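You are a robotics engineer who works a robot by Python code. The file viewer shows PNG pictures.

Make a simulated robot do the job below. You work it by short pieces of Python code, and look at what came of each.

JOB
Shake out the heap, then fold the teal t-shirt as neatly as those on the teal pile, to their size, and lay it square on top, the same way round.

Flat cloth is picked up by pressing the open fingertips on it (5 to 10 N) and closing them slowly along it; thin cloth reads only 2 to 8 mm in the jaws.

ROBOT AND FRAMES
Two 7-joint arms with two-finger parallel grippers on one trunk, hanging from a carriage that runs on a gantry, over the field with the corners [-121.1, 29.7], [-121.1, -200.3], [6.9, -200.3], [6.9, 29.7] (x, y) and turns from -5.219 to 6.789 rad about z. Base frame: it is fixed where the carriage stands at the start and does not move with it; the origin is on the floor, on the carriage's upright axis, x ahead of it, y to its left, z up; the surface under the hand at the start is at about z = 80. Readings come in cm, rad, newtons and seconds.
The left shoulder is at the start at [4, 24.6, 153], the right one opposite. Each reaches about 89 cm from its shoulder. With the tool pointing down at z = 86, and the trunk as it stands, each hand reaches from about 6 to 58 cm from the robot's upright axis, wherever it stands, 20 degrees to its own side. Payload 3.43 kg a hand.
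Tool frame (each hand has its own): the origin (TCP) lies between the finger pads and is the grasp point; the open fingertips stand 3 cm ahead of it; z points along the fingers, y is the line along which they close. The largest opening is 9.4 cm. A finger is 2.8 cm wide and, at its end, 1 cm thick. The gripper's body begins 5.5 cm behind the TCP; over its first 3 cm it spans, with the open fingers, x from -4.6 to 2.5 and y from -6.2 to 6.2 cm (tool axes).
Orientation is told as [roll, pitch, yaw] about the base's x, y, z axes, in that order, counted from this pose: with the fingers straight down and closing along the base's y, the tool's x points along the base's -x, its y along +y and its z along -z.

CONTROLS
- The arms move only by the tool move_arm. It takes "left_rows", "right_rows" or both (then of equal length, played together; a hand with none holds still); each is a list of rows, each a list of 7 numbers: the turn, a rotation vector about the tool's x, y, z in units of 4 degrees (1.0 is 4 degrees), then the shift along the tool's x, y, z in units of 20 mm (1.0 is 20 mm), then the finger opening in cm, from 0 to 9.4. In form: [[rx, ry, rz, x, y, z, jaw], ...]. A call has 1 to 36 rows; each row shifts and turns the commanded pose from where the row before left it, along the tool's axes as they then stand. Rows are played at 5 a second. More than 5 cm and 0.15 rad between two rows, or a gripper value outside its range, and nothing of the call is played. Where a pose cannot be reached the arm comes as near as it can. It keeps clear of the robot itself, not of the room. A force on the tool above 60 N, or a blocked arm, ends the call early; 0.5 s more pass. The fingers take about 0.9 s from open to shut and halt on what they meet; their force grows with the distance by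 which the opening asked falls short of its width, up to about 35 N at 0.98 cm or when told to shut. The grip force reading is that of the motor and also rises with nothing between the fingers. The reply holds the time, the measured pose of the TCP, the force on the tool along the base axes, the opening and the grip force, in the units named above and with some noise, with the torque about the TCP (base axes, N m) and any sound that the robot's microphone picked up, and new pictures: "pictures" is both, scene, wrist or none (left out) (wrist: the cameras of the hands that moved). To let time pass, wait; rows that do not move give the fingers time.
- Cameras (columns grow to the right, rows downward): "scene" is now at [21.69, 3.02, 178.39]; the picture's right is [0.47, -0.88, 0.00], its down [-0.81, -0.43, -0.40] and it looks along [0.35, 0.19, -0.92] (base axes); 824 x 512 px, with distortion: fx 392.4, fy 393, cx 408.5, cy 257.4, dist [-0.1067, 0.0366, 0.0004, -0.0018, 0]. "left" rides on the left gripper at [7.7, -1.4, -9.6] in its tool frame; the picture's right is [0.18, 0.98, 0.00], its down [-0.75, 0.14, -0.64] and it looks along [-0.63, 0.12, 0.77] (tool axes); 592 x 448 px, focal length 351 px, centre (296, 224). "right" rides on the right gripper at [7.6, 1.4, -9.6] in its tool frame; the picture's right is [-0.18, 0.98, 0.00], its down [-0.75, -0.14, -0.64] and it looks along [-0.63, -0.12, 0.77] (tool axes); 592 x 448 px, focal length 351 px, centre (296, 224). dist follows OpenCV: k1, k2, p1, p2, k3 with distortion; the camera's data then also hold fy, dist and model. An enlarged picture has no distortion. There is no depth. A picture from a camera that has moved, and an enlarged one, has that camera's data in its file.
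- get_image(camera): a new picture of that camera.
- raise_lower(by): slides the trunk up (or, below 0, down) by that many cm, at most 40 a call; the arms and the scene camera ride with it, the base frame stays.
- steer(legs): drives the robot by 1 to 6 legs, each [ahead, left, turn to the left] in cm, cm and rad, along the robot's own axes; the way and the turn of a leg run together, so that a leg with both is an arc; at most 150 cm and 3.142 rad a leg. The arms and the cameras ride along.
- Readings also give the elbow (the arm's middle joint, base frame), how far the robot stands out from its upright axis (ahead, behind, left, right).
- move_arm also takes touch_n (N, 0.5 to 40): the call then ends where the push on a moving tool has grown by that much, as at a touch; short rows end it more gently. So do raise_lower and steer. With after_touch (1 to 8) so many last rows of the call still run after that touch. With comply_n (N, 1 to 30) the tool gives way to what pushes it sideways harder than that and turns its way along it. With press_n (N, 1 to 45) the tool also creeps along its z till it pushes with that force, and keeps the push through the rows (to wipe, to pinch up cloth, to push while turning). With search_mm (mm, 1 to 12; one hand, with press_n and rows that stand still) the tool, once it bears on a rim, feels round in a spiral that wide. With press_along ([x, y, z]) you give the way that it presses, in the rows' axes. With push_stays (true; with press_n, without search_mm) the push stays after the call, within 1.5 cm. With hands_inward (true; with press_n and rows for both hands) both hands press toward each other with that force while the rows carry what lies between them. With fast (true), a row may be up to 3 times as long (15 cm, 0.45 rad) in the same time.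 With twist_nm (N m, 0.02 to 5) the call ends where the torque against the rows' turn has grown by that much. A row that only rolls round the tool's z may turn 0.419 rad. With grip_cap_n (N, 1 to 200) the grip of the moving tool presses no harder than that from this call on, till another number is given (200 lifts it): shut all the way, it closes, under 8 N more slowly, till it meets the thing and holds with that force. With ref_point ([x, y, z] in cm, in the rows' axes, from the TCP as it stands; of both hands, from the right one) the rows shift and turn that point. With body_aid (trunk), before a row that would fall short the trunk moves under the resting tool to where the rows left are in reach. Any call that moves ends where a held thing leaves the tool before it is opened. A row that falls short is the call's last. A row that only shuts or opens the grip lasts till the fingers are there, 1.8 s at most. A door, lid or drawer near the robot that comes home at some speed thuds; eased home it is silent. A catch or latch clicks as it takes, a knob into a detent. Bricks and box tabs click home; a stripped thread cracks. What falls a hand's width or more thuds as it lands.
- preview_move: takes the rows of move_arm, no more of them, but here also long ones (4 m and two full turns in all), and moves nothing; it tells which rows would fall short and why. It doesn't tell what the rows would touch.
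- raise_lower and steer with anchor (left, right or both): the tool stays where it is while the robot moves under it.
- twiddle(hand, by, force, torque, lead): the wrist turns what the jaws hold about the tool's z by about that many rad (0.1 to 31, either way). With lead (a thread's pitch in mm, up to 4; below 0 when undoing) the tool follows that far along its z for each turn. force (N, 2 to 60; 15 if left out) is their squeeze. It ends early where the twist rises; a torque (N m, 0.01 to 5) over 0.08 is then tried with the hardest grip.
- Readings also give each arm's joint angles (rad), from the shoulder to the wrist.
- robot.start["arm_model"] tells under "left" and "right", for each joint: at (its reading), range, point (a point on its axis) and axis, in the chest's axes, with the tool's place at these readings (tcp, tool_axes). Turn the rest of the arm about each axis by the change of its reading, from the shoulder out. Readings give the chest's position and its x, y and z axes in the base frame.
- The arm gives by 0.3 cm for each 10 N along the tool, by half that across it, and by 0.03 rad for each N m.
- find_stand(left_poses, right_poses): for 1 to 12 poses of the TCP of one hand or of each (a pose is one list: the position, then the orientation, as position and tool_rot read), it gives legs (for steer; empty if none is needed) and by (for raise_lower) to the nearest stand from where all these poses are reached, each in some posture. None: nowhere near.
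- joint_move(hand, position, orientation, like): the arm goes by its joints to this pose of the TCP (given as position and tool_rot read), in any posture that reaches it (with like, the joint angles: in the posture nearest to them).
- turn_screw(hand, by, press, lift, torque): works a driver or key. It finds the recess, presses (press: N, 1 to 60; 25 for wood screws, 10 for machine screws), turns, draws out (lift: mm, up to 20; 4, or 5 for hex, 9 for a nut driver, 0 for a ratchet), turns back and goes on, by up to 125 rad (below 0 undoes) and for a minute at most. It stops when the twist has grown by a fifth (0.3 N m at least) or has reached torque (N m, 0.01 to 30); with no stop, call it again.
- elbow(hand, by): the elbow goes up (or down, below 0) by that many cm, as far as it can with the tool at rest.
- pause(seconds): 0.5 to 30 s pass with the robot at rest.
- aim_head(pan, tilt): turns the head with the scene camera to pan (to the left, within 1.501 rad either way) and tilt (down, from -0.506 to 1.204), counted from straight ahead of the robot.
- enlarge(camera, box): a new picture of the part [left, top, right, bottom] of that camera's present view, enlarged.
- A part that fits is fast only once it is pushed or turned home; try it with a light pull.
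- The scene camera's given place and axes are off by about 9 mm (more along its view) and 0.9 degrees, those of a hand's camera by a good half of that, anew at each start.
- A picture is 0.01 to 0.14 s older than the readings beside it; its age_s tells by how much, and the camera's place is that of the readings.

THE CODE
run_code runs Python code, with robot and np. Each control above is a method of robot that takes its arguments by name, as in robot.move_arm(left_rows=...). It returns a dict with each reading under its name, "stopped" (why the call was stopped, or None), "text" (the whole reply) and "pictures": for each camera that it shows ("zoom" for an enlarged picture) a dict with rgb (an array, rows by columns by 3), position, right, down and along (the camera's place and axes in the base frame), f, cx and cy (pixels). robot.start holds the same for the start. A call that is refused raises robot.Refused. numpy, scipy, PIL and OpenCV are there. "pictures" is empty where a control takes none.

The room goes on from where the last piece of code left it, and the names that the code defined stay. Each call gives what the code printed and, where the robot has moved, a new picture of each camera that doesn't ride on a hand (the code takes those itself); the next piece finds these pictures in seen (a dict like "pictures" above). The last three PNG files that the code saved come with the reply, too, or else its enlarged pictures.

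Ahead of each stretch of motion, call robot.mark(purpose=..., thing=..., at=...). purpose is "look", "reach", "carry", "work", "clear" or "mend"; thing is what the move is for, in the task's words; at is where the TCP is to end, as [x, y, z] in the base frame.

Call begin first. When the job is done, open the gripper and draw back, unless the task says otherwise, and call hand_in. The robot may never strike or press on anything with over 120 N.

Request:
begin()

```text
The code runs in /workdir/runs/start0.
t: 0.0
left_position: [25.79, 19.12, 108.4]
left_tool_rot: [0.0, 0.0, 0.002]
left_ft_force: [0.0, 0.0, 0.0]
left_wrist_torque: [0.0, 0.0, 0.0]
left_finger_gap: 9.39
left_grip_force: 0.0
left_joint angles: [-0.48, 0.122, -0.225, 2.309, 0.012, -1.815, 0.244]
left_elbow: [-8.9, 28.1, 121.7]
right_position: [57.6, -4.17, 103.52]
right_tool_rot: [0.0, 0.0, 0.0]
right_ft_force: [0.0, 0.0, 0.0]
right_wrist_torque: [0.0, 0.0, 0.0]
right_finger_gap: 9.39
right_grip_force: 0.1
right_joint angles: [0.555, -0.199, -0.309, 0.96, 0.003, -1.546, 0.363]
right_elbow: [23.9, -17.0, 126.51]
trunk travel left (down, up): [-68.3, 9.8]
robot x, y, heading: [-0.02, -0.04, -0.001]
stands out: [63.0, 16.0, 34.0, 31.0]
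chest position: [0.0, 0.0, 153.01]
chest axes: [[1.0, 0.0, 0.0], [0.0, 1.0, 0.0], [0.0, 0.0, 1.0]]
head pan, tilt: [0.487, 1.164]
at 0 s; pictures: scene
```

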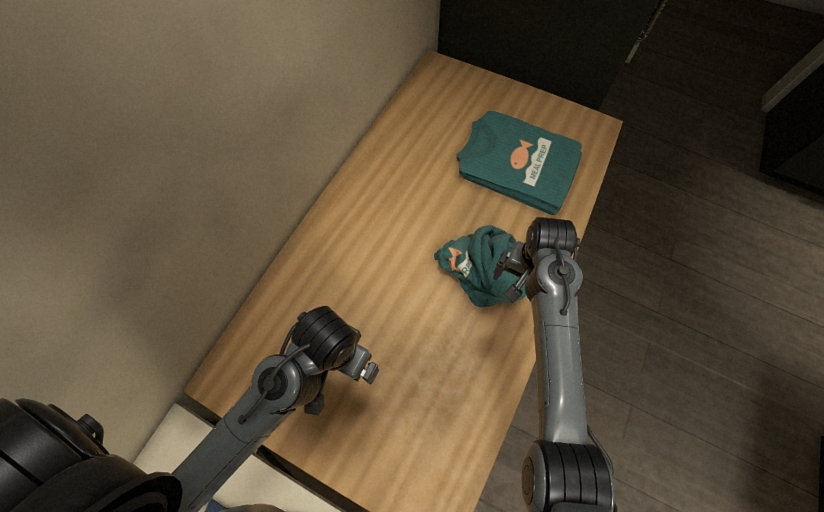

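```python
import json
print(robot.start.keys())
for k,v in robot.start.items():
    if k not in('pictures','text'): print(k, v)
p=robot.start['pictures']['scene']
print({k:v for k,v in p.items() if k!='rgb'})
r=robot.enlarge(camera='scene',box=[440,95,600,225])
print({k:v for k,v in r['pictures']['zoom'].items() if k!='rgb'}, r['pictures']['zoom']['rgb'].shape)
r2=robot.enlarge(camera='scene',box=[415,205,555,325])
```

```text
dict_keys(['stopped', 'text', 't', 'left_position', 'left_tool_rot', 'left_ft_force', 'left_wrist_torque', 'left_finger_gap', 'left_grip_force', 'left_joint angles', 'left_elbow', 'right_position', 'right_tool_rot', 'right_ft_force', 'right_wrist_torque', 'right_finger_gap', 'right_grip_force', 'right_joint angles', 'right_elbow', 'trunk travel left (down, up)', 'robot x, y, heading', 'stands out', 'chest position', 'chest axes', 'head pan, tilt', 'pictures', 'arm_model'])
stopped None
t 0.0
left_position [25.79, 19.12, 108.4]
left_tool_rot [0.0, 0.0, 0.002]
left_ft_force [0.0, 0.0, 0.0]
left_wrist_torque [0.0, 0.0, 0.0]
left_finger_gap 9.39
left_grip_force 0.0
left_joint angles [-0.48, 0.122, -0.225, 2.309, 0.012, -1.815, 0.244]
left_elbow [-8.9, 28.1, 121.7]
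right_position [57.6, -4.17, 103.52]
right_tool_rot [0.0, 0.0, 0.0]
right_ft_force [0.0, 0.0, 0.0]
right_wrist_torque [0.0, 0.0, 0.0]
right_finger_gap 9.39
right_grip_force 0.1
right_joint angles [0.555, -0.199, -0.309, 0.96, 0.003, -1.546, 0.363]
right_elbow [23.9, -17.0, 126.51]
trunk travel left (down, up) [-68.3, 9.8]
robot x, y, heading [-0.02, -0.04, -0.001]
stands out [63.0, 16.0, 34.0, 31.0]
chest position [0.0, 0.0, 153.01]
chest axes [[1.0, 0.0, 0.0], [0.0, 1.0, 0.0], [0.0, 0.0, 1.0]]
head pan, tilt [0.487, 1.164]
arm_model {'left': {'at': [-0.48014, 0.12287, -0.22445, 2.30925, 0.01309, -1.81479, 0.2447], 'range': [[-1.15192, 2.96706], [-0.40143, 2.56563], [-2.56563, 2.56563], [0.03491, 2.51327], [-1.46608, 1.46608], [-2.00713, 2.00713], [-3.00197, 3.00197]], 'point': [[4.0, 17.32, 0.0], [4.0, 24.62, 0.0], [-0.66, 25.86, -8.94], [-8.87, 28.08, -31.3], [18.43, 20.94, -27.5], [25.8, 19.12, -25.61], [25.8, 19.12, -31.11]], 'axis': [[0.0, -1.0, 0.0], [0.8869, 0.0, -0.462], [0.4585, -0.1226, 0.8802], [-0.2526, -0.9676, -0.0031], [-0.2344, 0.0581, 0.9704], [-0.2403, -0.9707, 0.0], [0.0001, 0.0, 1.0]], 'slides': [False, False, False, False, False, False, False], 'tcp': [25.79, 19.12, -44.61], 'tool_axes': [[-1.0, -0.0019, 0.0001], [-0.0019, 1.0, 0.0], [-0.0001, 0.0, -1.0]]}, 'right': {'at': [0.55536, -0.19844, -0.30875, 0.96028, 0.00262, -1.54706, 0.36355], 'range': [[-1.15192, 2.96706], [-0.40143, 2.56563], [-2.56563, 2.56563], [0.03491, 2.51327], [-1.46608, 1.46608], [-2.00713, 2.00713], [-3.00197, 3.00197]], 'point': [[4.0, -17.32, 0.0], [4.0, -24.62, 0.0], [9.25, -22.61, -8.46], [23.95, -17.0, -26.49], [50.3, -6.92, -30.3], [57.61, -4.15, -30.49], [57.61, -4.15, -35.99]], 'axis': [[0.0, -1.0, 0.0], [-0.8497, 0.0, -0.5273], [0.5169, 0.1972, -0.833], [0.3573, -0.934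, 0.0006], [-0.0223, -0.0092, -0.9997], [0.3549, -0.9349, 0.0007], [-0.0002, -0.0008, -1.0]], 'slides': [False, False, False, False, False, False, False], 'tcp': [57.6, -4.17, -49.49], 'tool_axes': [[-1.0, 0.0008, 0.0002], [0.0008, 1.0, -0.0008], [-0.0002, -0.0008, -1.0]]}}
{'position': array([ 21.69,   3.02, 178.39]), 'right': array([ 0.4684, -0.8835,  0.    ]), 'down': array([-0.8115, -0.4302, -0.3954]), 'along': array([ 0.3493,  0.1852, -0.9185]), 'f': 392.4, 'cx': 408.5, 'cy': 257.4, 'fy': 393.0, 'dist': array([-0.1067,  0.0366,  0.0004, -0.0018,  0.    ]), 'model': 'radial', 'age_s': 0.036}
{'position': array([ 21.69,   3.02, 178.39]), 'right': array([ 0.4684, -0.8835,  0.    ]), 'down': array([-0.8115, -0.4302, -0.3954]), 'along': array([ 0.3493,  0.1852, -0.9185]), 'f': 1463.5, 'cx': -20.5, 'cy': 631.8, 'age_s': 0.036} (511, 824, 3)
at 0 s; pictures: 002_zoom.png, 003_zoom.png
```

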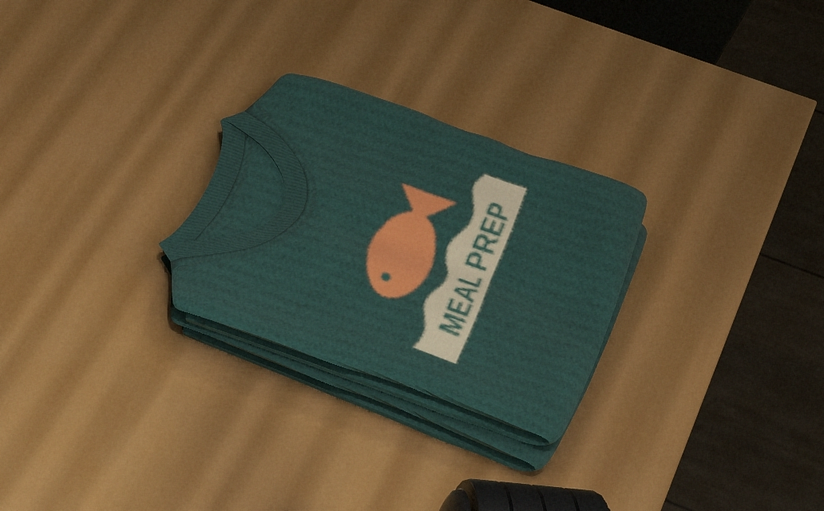

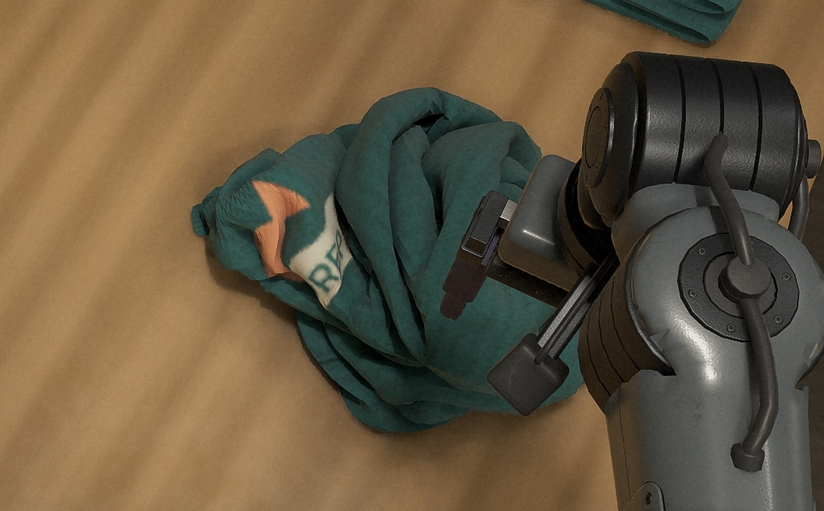

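```python
import cv2, numpy as np
from PIL import Image
from scipy.spatial.transform import Rotation as Rot
np.set_printoptions(precision=2,suppress=True,linewidth=150)
def K_of(p):
    return np.array([[p['f'],0,p['cx']],[0,p.get('fy',p['f']),p['cy']],[0,0,1.]])
def Rc(p): return np.array([p['right'],p['down'],p['along']],float)
def ray(p,uv):
    uv=np.array(uv,float).reshape(-1,1,2)
    d=np.array(p['dist'],float) if p.get('dist') is not None else np.zeros(5)
    n=cv2.undistortPointsIter(uv,K_of(p),d,None,None,(3,50,1e-9)).reshape(-1,2)
    v=np.c_[n,np.ones(len(n))]@Rc(p)
    return v/np.linalg.norm(v,axis=1,keepdims=True)
def onz(p,uv,z=80.):
    v=ray(p,uv); o=np.array(p['position'],float)
    t=(np.asarray(z,float)-o[2])/v[:,2]
    return o+v*t[:,None]
def proj(p,P):
    P=np.array(P,float).reshape(-1,3)
    c=(P-np.array(p['position']))@Rc(p).T
    x=c[:,0]/c[:,2]; y=c[:,1]/c[:,2]
    if p.get('dist') is not None:
        k1,k2,p1,p2,k3=p['dist']; r2=x*x+y*y; s=1+k1*r2+k2*r2**2+k3*r2**3
        x,y=x*s+2*p1*x*y+p2*(r2+2*x*x), y*s+p1*(r2+2*y*y)+2*p2*x*y
    u=p['f']*x+p['cx']; v=p.get('fy',p['f'])*y+p['cy']
    u[c[:,2]<=0]=-1e4
    return np.c_[u,v]
def tri(obs):
    A=np.zeros((3,3)); b=np.zeros(3); L=[]
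    for p,uv in obs:
        v=ray(p,uv)[0]; o=np.array(p['position'],float); M=np.eye(3)-np.outer(v,v); A+=M; b+=M@o; L.append((M,o))
    X=np.linalg.solve(A,b)
    return X,[round(float(np.linalg.norm(M@(X-o))),2) for M,o in L]
def save(a,name,gain=1.0):
    a=np.clip(np.asarray(a,float)*gain,0,255).astype(np.uint8); Image.fromarray(a).save(name)
def ortho(p,x0,x1,y0,y1,z=80.,s=6,name=None,gain=1.4,grid=10):
    # picture right = +x, up = +y
    W=int((x1-x0)*s);H=int((y1-y0)*s)
    X,Y=np.meshgrid(x0+(np.arange(W)+.5)/s,y1-(np.arange(H)+.5)/s)
    uv=proj(p,np.c_[X.ravel(),Y.ravel(),np.full(X.size,z)]).astype(np.float32)
    im=cv2.remap(np.ascontiguousarray(p['rgb']),uv[:,0].reshape(H,W),uv[:,1].reshape(H,W),cv2.INTER_CUBIC)
    im=np.clip(im.astype(float)*gain,0,255).astype(np.uint8)
    if grid:
        ov=im.copy()
        for x in range(int(np.ceil(x0/grid))*grid,int(x1)+1,grid):
            u=int((x-x0)*s); cv2.line(ov,(u,0),(u,H),(255,255,255),1)
        for y in range(int(np.ceil(y0/grid))*grid,int(y1)+1,grid):
            v=int((y1-y)*s); cv2.line(ov,(0,v),(W,v),(255,255,255),1)
        im=cv2.addWeighted(im,.75,ov,.25,0)
        for x in range(int(np.ceil(x0/grid))*grid,int(x1)+1,grid):
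            cv2.putText(im,str(x),(int((x-x0)*s)+2,12),0,.4,(255,255,0),1)
        for y in range(int(np.ceil(y0/grid))*grid,int(y1)+1,grid):
            cv2.putText(im,str(y),(2,int((y1-y)*s)-2),0,.4,(255,255,0),1)
    if name: Image.fromarray(im).save(name)
    return im
S0=robot.start['pictures']['scene']
print(onz(S0,[[432,51],[623,121],[185,391],[472,511],[535,370]]))
ortho(S0,-10,160,-40,80,name='o.png')
L0=robot.get_image(camera='left')['pictures']['left']; R0=robot.get_image(camera='right')['pictures']['right']
save(L0['rgb'],'l.png',1.3); save(R0['rgb'],'r.png',1.3)
```

```text
[[135.85  53.71  80.  ]
 [137.5  -17.85  80.  ]
 [  1.66  54.74  80.  ]
 [ 11.88 -18.15  80.  ]
 [ 47.03 -19.02  80.  ]]
at 0 s; pictures: o.png, l.png, r.png
```

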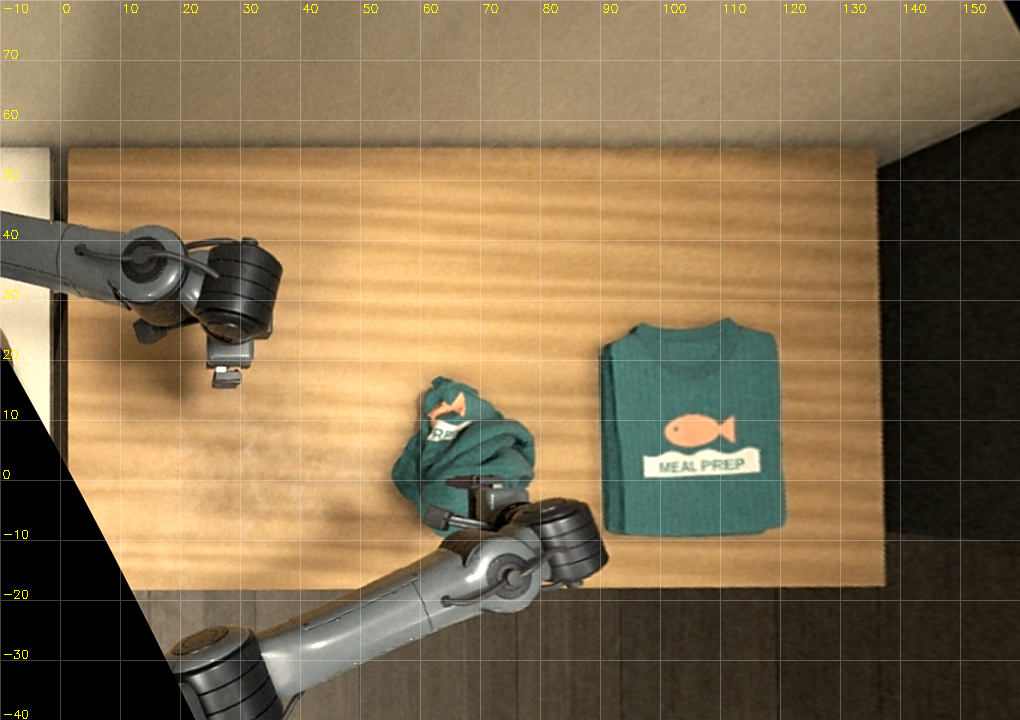

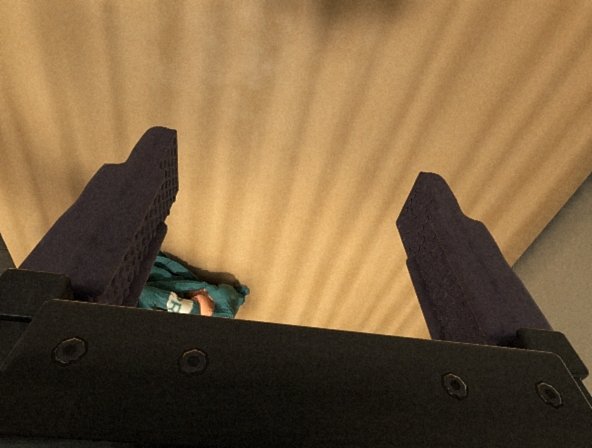

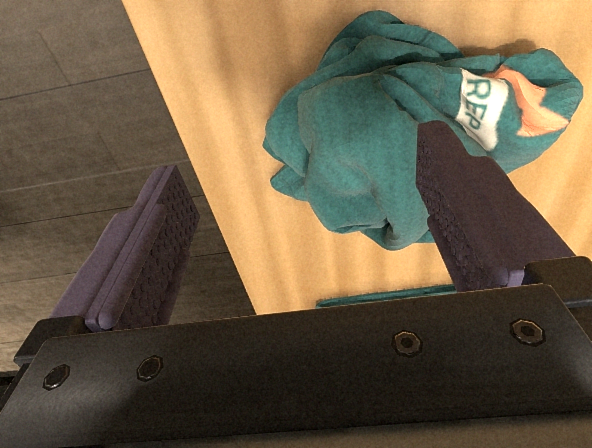

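```python
def fs(l=None,r=None):
    kw={}
    if l: kw['left_poses']=l
    if r: kw['right_poses']=r
    try:
        a=robot.find_stand(**kw); return a['text']
    except Exception as e: return repr(e)
print(fs(r=[[66,3,85,0,0,0]]))
print(fs(r=[[105,8,88,0,0,0]]))
print(fs(l=[[105,8,88,0,0,0]]))
print(fs(l=[[105,24,88,0,0,0]],r=[[105,-8,88,0,0,0]]))
print(fs(l=[[92,24,88,0,-0.8,0]],r=[[92,-8,88,0,-0.8,0]]))
print(fs(l=[[92,24,88,0,0,0]],r=[[118,24,88,0,0,0]]))
print(fs(l=[[92,-8,88,0,0,1.57]],r=[[118,-8,88,0,0,1.57]]))
print(fs(l=[[20,30,82,0,0,1.57]],r=[[70,30,82,0,0,1.57]]))
```

```text
legs: [[6.6, 7.5, 0.0], [0.0, 0.0, 0.262]]
by: -30.0
legs: None
by: None
legs: None
by: None
legs: None
by: None
legs: None
by: None
legs: None
by: None
legs: None
by: None
legs: [[6.6, 29.68, 0.0], [0.0, 0.0, 0.524]]
by: -30.0
at 0 s; pictures: scene
```

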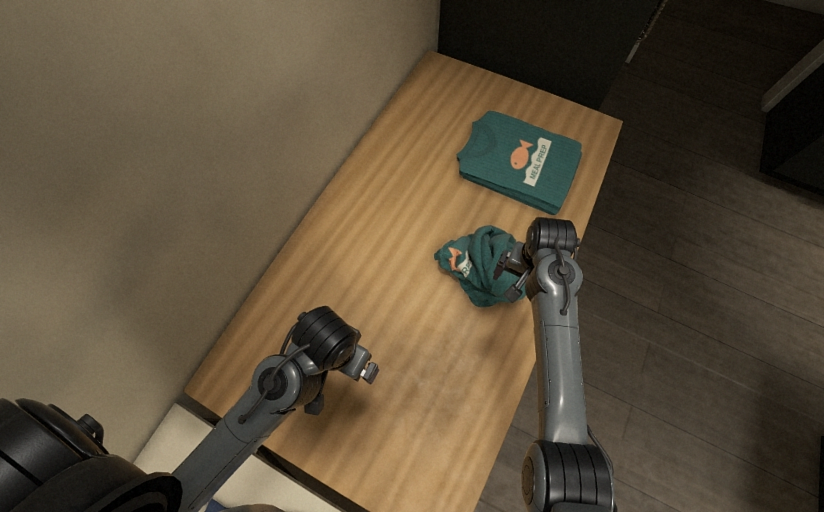

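```python
print({k:v for k,v in R0.items() if k!='rgb'})
print('table edge by right cam',onz(R0,[[122,0],[190,165],[255,314]]))
print('pile edge by right cam',onz(R0,[[317,303],[380,296],[455,289]]))
zr=robot.enlarge(camera='right',box=[290,230,490,330])['pictures']['zoom']; save(zr['rgb'],'a.png',1.2)
Z0=r['pictures']['zoom']
for z in (80,82,83,84,85,86):
    print(z,onz(Z0,[[288,72],[645,190],[556,440],[173,308],[221,120],[160,246]],z)[:,:2].ravel())
print('bottom',onz(Z0,[[540,475],[170,330]],80))
zp=robot.enlarge(camera='scene',box=[450,150,570,222])['pictures']['zoom']; save(zp['rgb'],'b.png',2.0)
ortho(R0,40,110,-30,30,s=12,name='c.png',gain=1.0)
```

```text
{'position': array([ 50.03,  -2.66, 113.16]), 'right': array([ 0.18,  0.98, -0.  ]), 'down': array([ 0.75, -0.14,  0.64]), 'along': array([ 0.63, -0.12, -0.77]), 'f': 350.6, 'cx': 296.0, 'cy': 224.0, 'age_s': 0.036}
table edge by right cam [[ 51.69 -17.21  80.  ]
 [ 67.06 -17.53  80.  ]
 [ 94.33 -17.54  80.  ]]
pile edge by right cam [[93.37 -7.54 80.  ]
 [93.44  1.94 80.  ]
 [93.82 12.76 80.  ]]
80 [118.95  23.99 121.08  -7.65  94.36  -9.06  91.64  22.39 111.27  26.96  96.73  25.93]
82 [116.97  23.56 119.06  -7.44  92.89  -8.82  90.21  21.99 109.45  26.47  95.2   25.47]
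83 [115.98  23.35 118.05  -7.33  92.15  -8.7   89.5   21.8  108.54  26.23  94.44  25.24]
84 [115.    23.14 117.04  -7.22  91.41  -8.57  88.79  21.6  107.63  25.99  93.68  25.  ]
85 [114.01  22.92 116.03  -7.11  90.67  -8.45  88.08  21.4  106.72  25.74  92.91  24.77]
86 [113.02  22.71 115.02  -7.    89.93  -8.33  87.37  21.2  105.81  25.5   92.15  24.54]
bottom [[90.83 -9.   80.  ]
 [89.59 21.7  80.  ]]
at 0 s; pictures: a.png, b.png, c.png
```

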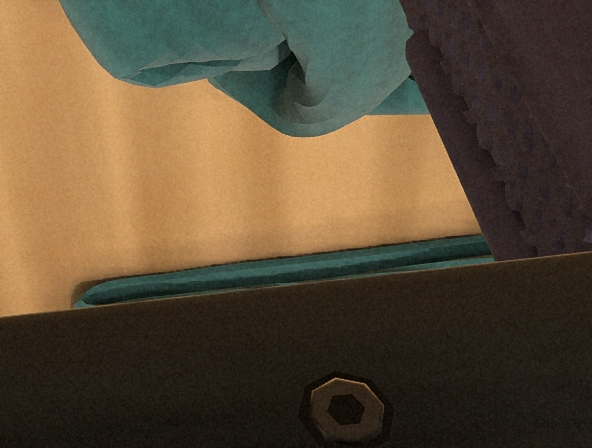

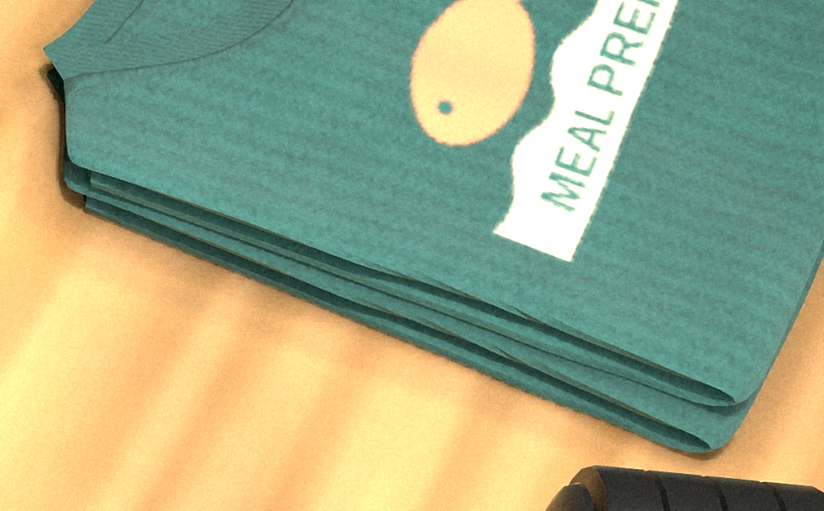

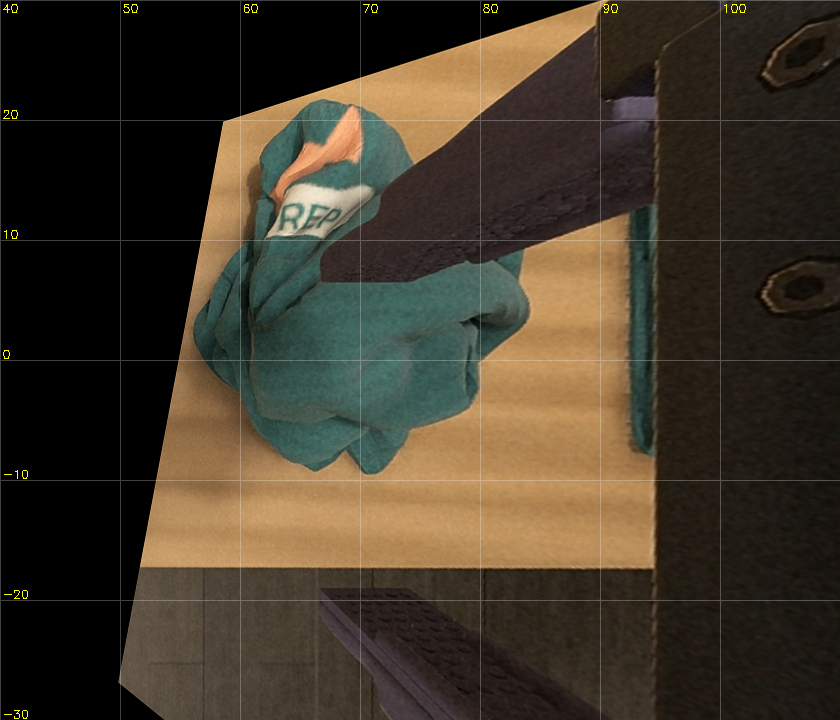

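```python
import time
AM=robot.start['arm_model']
R_REF=np.array([[-1,0,0],[0,1,0],[0,0,-1.]]).T
def rpy2R(rpy): return Rot.from_euler('xyz',rpy).as_matrix()@R_REF
def R2rpy(R): return Rot.from_matrix(R@R_REF.T).as_euler('xyz')
def fk(hand,q,full=False):
    m=AM[hand]; R=np.eye(3); t=np.zeros(3); pts=[]; axs=[]
    for i in range(7):
        a=np.array(m['axis'][i]); a=a/np.linalg.norm(a); p=np.array(m['point'][i])
        pts.append(R@p+t); axs.append(R@a)
        Ri=Rot.from_rotvec(a*(q[i]-m['at'][i])).as_matrix()
        t=R@(p-Ri@p)+t; R=R@Ri
    P=R@np.array(m['tcp'])+t; RR=R@np.array(m['tool_axes']).T
    return (P,RR,np.array(pts),np.array(axs)) if full else (P,RR)
for h in('left','right'):
    P,RR,pts,axs=fk(h,np.zeros(7),True); print(h,P,'\n',RR,'\n',np.c_[pts,axs])
for x,pitch in [(95,0),(98,0),(95,-0.5),(100,-.5),(104,-0.5),(104,-0.8),(108,-.8),(112,-0.8),(110,-1.2),(115,-1.2),(115,-1.5)]:
    print(x,pitch,repr(fs(r=[[x,8,87,0,pitch,0]])),repr(fs(l=[[x,8,87,0,pitch,0]])))
print(rpy2R([0,-0.8,0]))
```

```text
left [  3.98  24.62 -89.  ] 
 [[-1.  0. -0.]
 [ 0.  1. -0.]
 [ 0. -0. -1.]] 
 [[  4.    17.32   0.     0.    -1.     0.  ]
 [  4.    24.62   0.     1.     0.    -0.  ]
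 [  4.    24.62 -10.16   0.    -0.     1.  ]
 [  7.12  24.62 -33.88  -0.    -1.     0.  ]
 [  3.99  24.62 -62.18   1.    -0.    -0.  ]
 [  3.99  24.62 -70.    -0.    -1.     0.  ]
 [  3.99  24.62 -75.5    0.     0.     1.  ]]
right [  4.   -24.61 -89.  ] 
 [[-1. -0.  0.]
 [-0.  1.  0.]
 [-0.  0. -1.]] 
 [[  4.   -17.32   0.     0.    -1.     0.  ]
 [  4.   -24.62   0.    -1.     0.    -0.  ]
 [  4.   -24.61 -10.16   0.     0.    -1.  ]
 [  7.13 -24.61 -33.88   0.    -1.    -0.  ]
 [  4.01 -24.61 -62.18  -1.    -0.    -0.  ]
 [  4.01 -24.61 -70.     0.    -1.    -0.  ]
 [  4.01 -24.61 -75.5    0.     0.    -1.  ]]
95 0 'legs: [[6.6, 7.5, 0.0], [0.0, 0.0, 1.047]]\nby: -40.0' 'legs: [[6.6, 0.0, 0.0], [0.0, 0.0, -1.047]]\nby: -40.0'
98 0 'legs: None\nby: None' 'legs: None\nby: None'
95 -0.5 'legs: [[6.6, 7.5, 0.0], [0.0, 0.0, 1.047]]\nby: -50.0' 'legs: [[6.6, 0.0, 0.0], [0.0, 0.0, -1.047]]\nby: -40.0'
100 -0.5 'legs: [[6.6, 7.5, 0.0], [0.0, 0.0, 1.047]]\nby: -50.0' 'legs: [[6.6, 0.0, 0.0], [0.0, 0.0, -1.047]]\nby: -50.0'
104 -0.5 'legs: [[6.6, 7.5, 0.0], [0.0, 0.0, 1.047]]\nby: -50.0' 'legs: [[6.6, 0.0, 0.0], [0.0, 0.0, -1.047]]\nby: -50.0'
104 -0.8 'legs: [[6.6, 7.5, 0.0], [0.0, 0.0, 1.047]]\nby: -50.0' 'legs: [[6.6, 0.0, 0.0], [0.0, 0.0, -1.047]]\nby: -50.0'
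108 -0.8 'legs: [[6.6, 7.5, 0.0], [0.0, 0.0, 1.047]]\nby: -50.0' 'legs: [[6.6, 0.0, 0.0], [0.0, 0.0, -1.047]]\nby: -50.0'
112 -0.8 'legs: None\nby: None' 'legs: None\nby: None'
110 -1.2 'legs: [[6.6, 7.5, 0.0], [0.0, 0.0, 1.047]]\nby: -50.0' 'legs: [[6.6, 0.0, 0.0], [0.0, 0.0, -1.047]]\nby: -50.0'
115 -1.2 'legs: None\nby: None' 'legs: None\nby: None'
115 -1.5 'legs: [[6.6, 0.0, 0.0], [0.0, 0.0, 1.571]]\nby: -50.0' 'legs: [[6.6, 7.5, 0.0], [0.0, 0.0, -1.571]]\nby: -50.0'
[[-0.7   0.    0.72]
 [ 0.    1.    0.  ]
 [-0.72  0.   -0.7 ]]
at 0 s; pictures: scene
```

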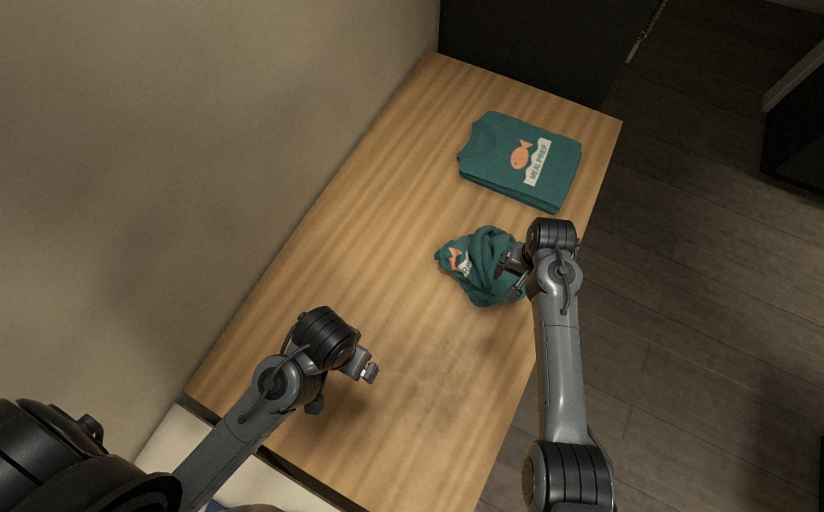

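```python
za=robot.enlarge(camera='right',box=[250,0,470,166])['pictures']['zoom']; save(cv2.resize(za['rgb'],None,fx=1.6,fy=1.6,interpolation=cv2.INTER_CUBIC),'a.png',1.4)
zb=robot.enlarge(camera='right',box=[250,100,470,266])['pictures']['zoom']; save(cv2.resize(zb['rgb'],None,fx=1.6,fy=1.6,interpolation=cv2.INTER_CUBIC),'b.png',1.4)
zc=robot.enlarge(camera='scene',box=[425,220,545,312])['pictures']['zoom']; save(cv2.resize(zc['rgb'],None,fx=1.4,fy=1.4,interpolation=cv2.INTER_CUBIC),'c.png',2.2)
```

```text
at 0 s; pictures: a.png, b.png, c.png
```

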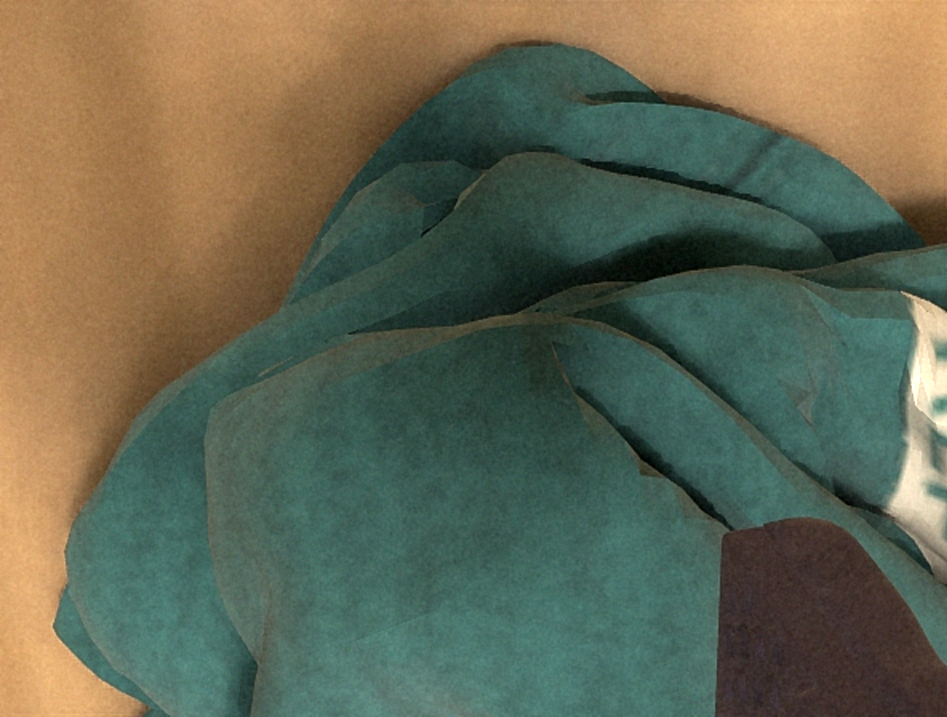

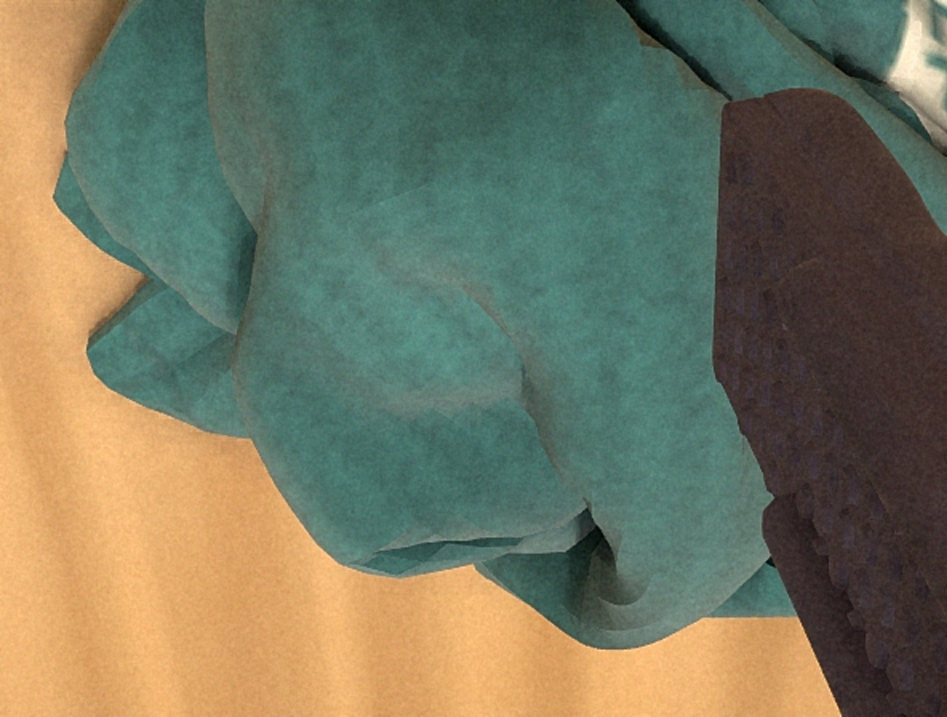

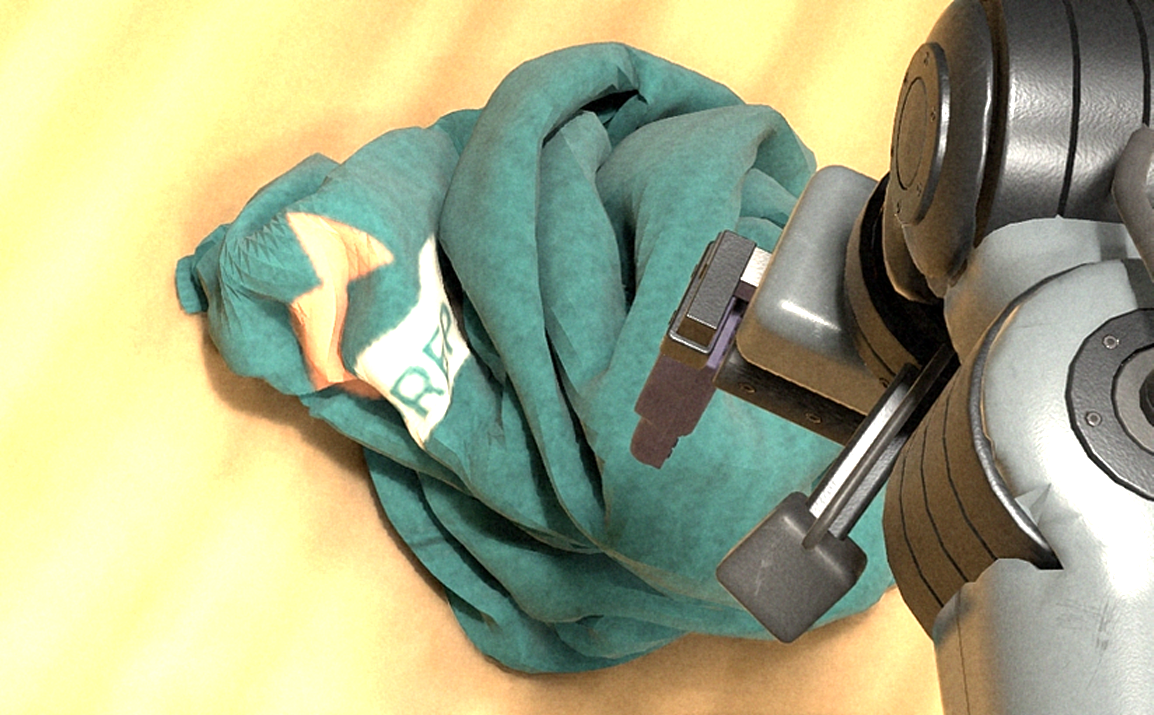

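```python
from scipy.spatial.transform import Slerp
ST=dict(robot.start)
JAW={'left':9.4,'right':9.4}
def upd(a):
    for k,v in a.items():
        if k not in('pictures',): ST[k]=v
    return a
def pose(h): return np.array(ST[h+'_position'],float), rpy2R(ST[h+'_tool_rot'])
def brief(a):
    upd(a)
    print('t',a.get('t'),'stopped:',a.get('stopped'))
    for h in('left','right'):
        print(' ',h,a[h+'_position'],a[h+'_tool_rot'],'F',a[h+'_ft_force'],'gap',a[h+'_finger_gap'],'gf',a[h+'_grip_force'],'elb',a[h+'_elbow'])
    print('  base',a['robot x, y, heading'],'chest',a['chest position'])
    extra=[l for l in a['text'].split('\n') if not l.startswith(('t:','left_','right_','trunk travel','robot x','stands out','chest ','head pan'))]
    if extra: print('  ',extra)
    return a
def asR(o): 
    o=np.array(o,float); return o if o.shape==(3,3) else rpy2R(o)
def Rzy(z,y):
    z=np.array(z,float); z/=np.linalg.norm(z); y=np.array(y,float); y-=z*(y@z); y/=np.linalg.norm(y)
    return np.c_[np.cross(y,z),y,z]
def seg_n(P0,R0,P1,R1,step,rstep):
    return max(1,int(np.ceil(np.linalg.norm(P1-P0)/step-1e-6)),int(np.ceil(Rot.from_matrix(R0.T@R1).magnitude()/rstep-1e-6)))
def plan(left=None,right=None,step=4.0,rstep=0.13,ns=None,start=None):
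    # waypoints: (pos or None, orientation or None, jaw or None); both hands get the same number of waypoints
    W={h:w for h,w in(('left',left),('right',right)) if w}
    cur={h:(list(start[h]) if start else list(pose(h))+[JAW[h]]) for h in W}
    out={h:[tuple(cur[h])] for h in W}
    for i in range(max(len(w) for w in W.values())):
        tg={}
        for h,w in W.items():
            P,O,j=w[i] if i<len(w) else (None,None,None)
            tg[h]=[cur[h][0] if P is None else np.array(P,float),cur[h][1] if O is None else asR(O),cur[h][2] if j is None else j]
        n=max(seg_n(cur[h][0],cur[h][1],tg[h][0],tg[h][1],step,rstep) for h in W)
        if ns and ns[i]: n=ns[i]
        for h in W:
            sl=Slerp([0,1],Rot.from_matrix([cur[h][1],tg[h][1]]))
            for k in range(1,n+1):
                s=k/n; out[h].append((cur[h][0]*(1-s)+tg[h][0]*s,sl(s).as_matrix(),cur[h][2]*(1-s)+tg[h][2]*s))
            cur[h]=tg[h]
    return out
def torows(path):
    rows=[]
    for (P0,R0,_),(P1,R1,j) in zip(path[:-1],path[1:]):
        rv=Rot.from_matrix(R0.T@R1).as_rotvec()/np.radians(4); d=R0.T@(P1-P0)/2.0
        rows.append([float(v) for v in list(rv)+list(d)+[min(9.4,max(0,j))]])
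    return rows
def prev(pl):
    a=robot.preview_move(**{h+'_rows':torows(p)[:36] for h,p in pl.items()}); print('preview',len(next(iter(pl.values())))-1,'rows:',a['text']); return a
def run(pl,**kw):
    rows={h:torows(p) for h,p in pl.items()}; n=len(next(iter(rows.values())))
    for i in range(0,n,36):
        a=robot.move_arm(**{h+'_rows':r_[i:i+36] for h,r_ in rows.items()},**kw); upd(a)
        for h in rows: JAW[h]=rows[h][min(i+35,n-1)][6]
        if a['stopped']: break
    return brief(a)
def go(left=None,right=None,step=4.0,rstep=0.13,ns=None,**kw): return run(plan(left,right,step,rstep,ns),**kw)
def img(c): return robot.get_image(camera=c)['pictures'][c]
def zoom(c,box,name=None,gain=1.5,sc=1.0):
    z=robot.enlarge(camera=c,box=[int(b) for b in box])['pictures']['zoom']
    if name: save(cv2.resize(z['rgb'],None,fx=sc,fy=sc,interpolation=cv2.INTER_CUBIC) if sc!=1 else z['rgb'],name,gain)
    return z
def zoomat(c,P,w,name=None,gain=1.5,sc=1.0):
    p=img(c); u,v=proj(p,P)[0]; H,W=p['rgb'].shape[:2]; h=w*H/W
    u=np.clip(u,w/2,W-w/2); v=np.clip(v,h/2,H-h/2)
    return zoom(c,[u-w/2,v-h/2,u+w/2,v+h/2],name,gain,sc)
print(tri([(S0,[450.5,248]),(R0,[524,135])]))
print(tri([(S0,[462,270]),(R0,[474,88])]))
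robot.mark(purpose='reach',thing='heap (teal t-shirt)',at=[62,11,84])
a=brief(robot.steer(legs=[[6.5,1.3,-0.4]]))
S1=a['pictures']['scene']
z1=zoomat('scene',[65,5,83],150,'a.png',1.8,1.4)
```

```text
(array([64.7 , 12.94, 87.14]), [0.9, 0.9])
(array([59.9 ,  7.91, 88.27]), [0.68, 0.68])
t 1.9 stopped: None
  left [37.79, 7.35, 108.4] [0.0, 0.0, -0.403] F [-1.0, -1.2, -0.8] gap 9.39 gf 0.0 elb [9.5, 29.2, 121.7]
  right [57.87, -26.57, 103.52] [0.0, 0.0, -0.405] F [-0.1, -1.7, -1.0] gap 9.39 gf 0.0 elb [21.9, -25.1, 126.5]
  base [6.65, 0.19, -0.401] chest [6.55, -0.07, 153.01]
at 2 s; pictures: scene, a.png
```

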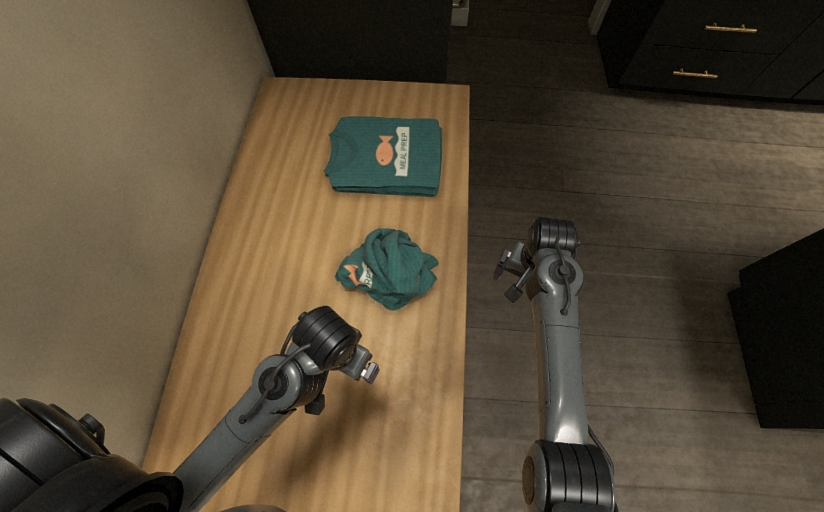

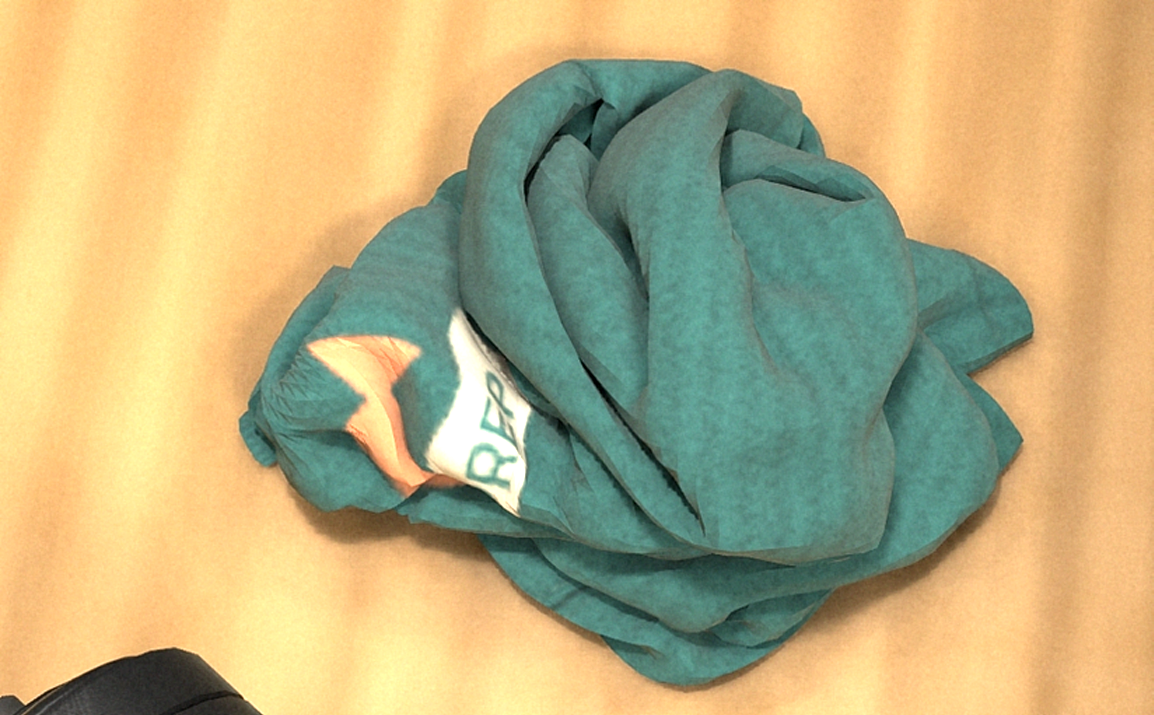

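```python
O=[0,-0.3,-0.4]; Rr=rpy2R(O); tip=np.array([63.8,12.3,83.3]); G=tip-3*Rr[:,2]
pl=plan(left=[(G-9*Rr[:,2]+[-2,0,1],O,9.4),(G,O,9.4)],ns=[None,4])
a=prev(pl); print({k:v for k,v in a.items() if k not in('text','pictures')})
```

```text
preview 11 rows: every row is in reach
{'stopped': None, 'every row is in reach': ''}
at 2 s; pictures: scene
```

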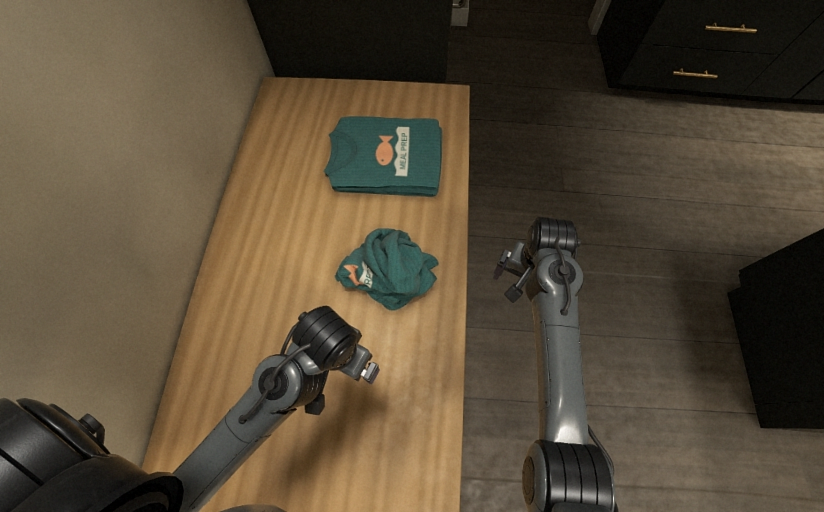

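```python
ZP1=zoomat('scene',[104,8,83],150)
ortho(ZP1,85,125,-15,32,z=83.5,s=20,name='a.png',gain=1.8,grid=5)
a=go(left=[(G-9*Rr[:,2]+[-2,0,1],O,9.4)],pictures='wrist')
L1=a['pictures']['left']; save(cv2.resize(L1['rgb'],None,fx=1.6,fy=1.6),'b.png',1.4)
print(proj(L1,[tip,tip+4.7*Rr[:,1],tip-4.7*Rr[:,1]])*1.6)
```

```text
t 3.8 stopped: None
  left [58.53, 13.64, 95.73] [-0.002, -0.295, -0.4] F [-0.2, -0.7, 1.7] gap 9.39 gf 0.1 elb [17.8, 18.9, 119.1]
  right [57.86, -26.58, 103.51] [-0.002, 0.0, -0.405] F [-1.3, -2.2, 0.8] gap 9.39 gf 0.0 elb [21.9, -25.1, 126.5]
  base [6.66, 0.19, -0.401] chest [6.56, -0.07, 153.02]
   ["left joints allow a turn about the tool's z of: [4.712, -0.524]"]
[[485.09 180.76]
 [591.35 200.27]
 [373.73 160.32]]
at 4 s; pictures: scene, a.png, b.png
```

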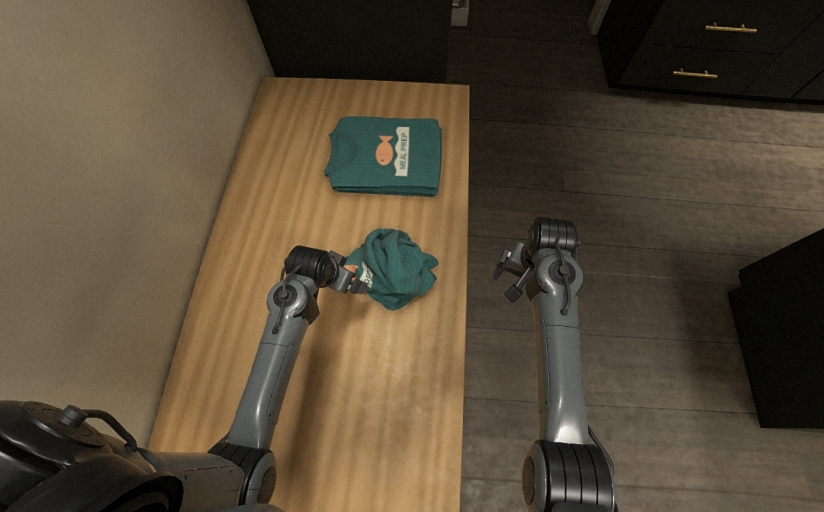

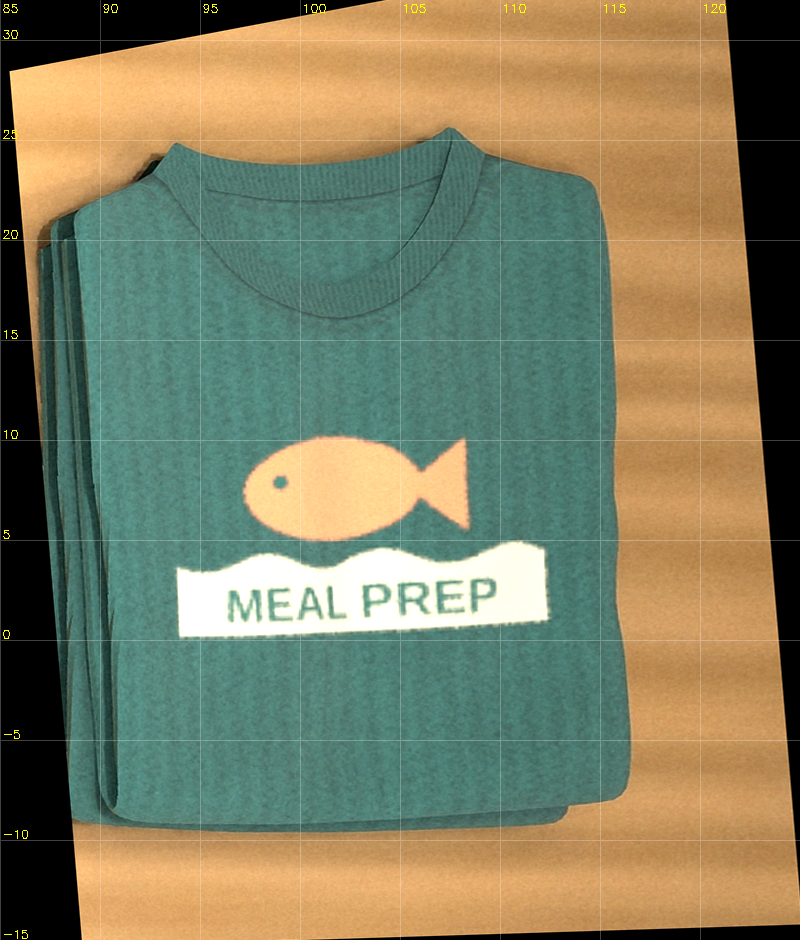

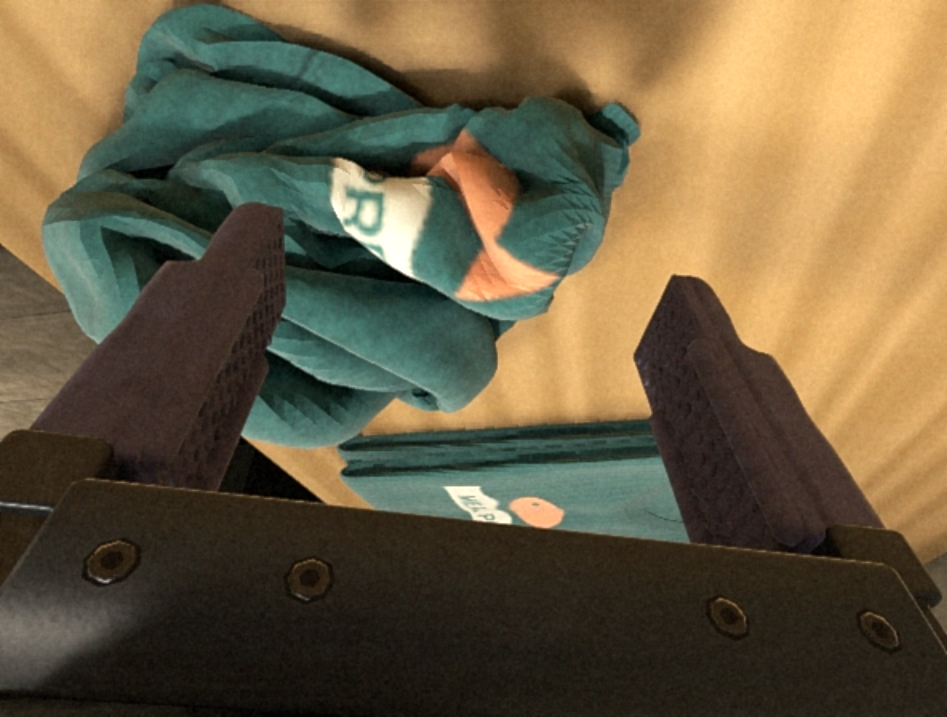

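```python
ZL1=zoom('left',[200,240,430,345],'b.png',1.5,1.5)
G2=G+np.array([0.2,0.8,0])
a=go(left=[(G2,O,9.4),(None,None,0),(None,None,0)],ns=[4,4,2],pictures='wrist')
save(cv2.resize(a['pictures']['left']['rgb'],None,fx=1.4,fy=1.4),'a.png',1.4)
```

```text
t 8.8 stopped: None
  left [63.26, 13.43, 86.3] [-0.003, -0.305, -0.401] F [-0.9, -0.6, -0.9] gap 0.99 gf 29.4 elb [25.3, 19.2, 119.5]
  right [57.88, -26.59, 103.52] [-0.002, 0.0, -0.405] F [-1.0, -1.7, -2.4] gap 9.39 gf 0.0 elb [21.9, -25.1, 126.5]
  base [6.67, 0.19, -0.401] chest [6.58, -0.07, 153.01]
   ["left joints allow a turn about the tool's z of: [5.411, -0.873]"]
at 9 s; pictures: scene, b.png, a.png
```

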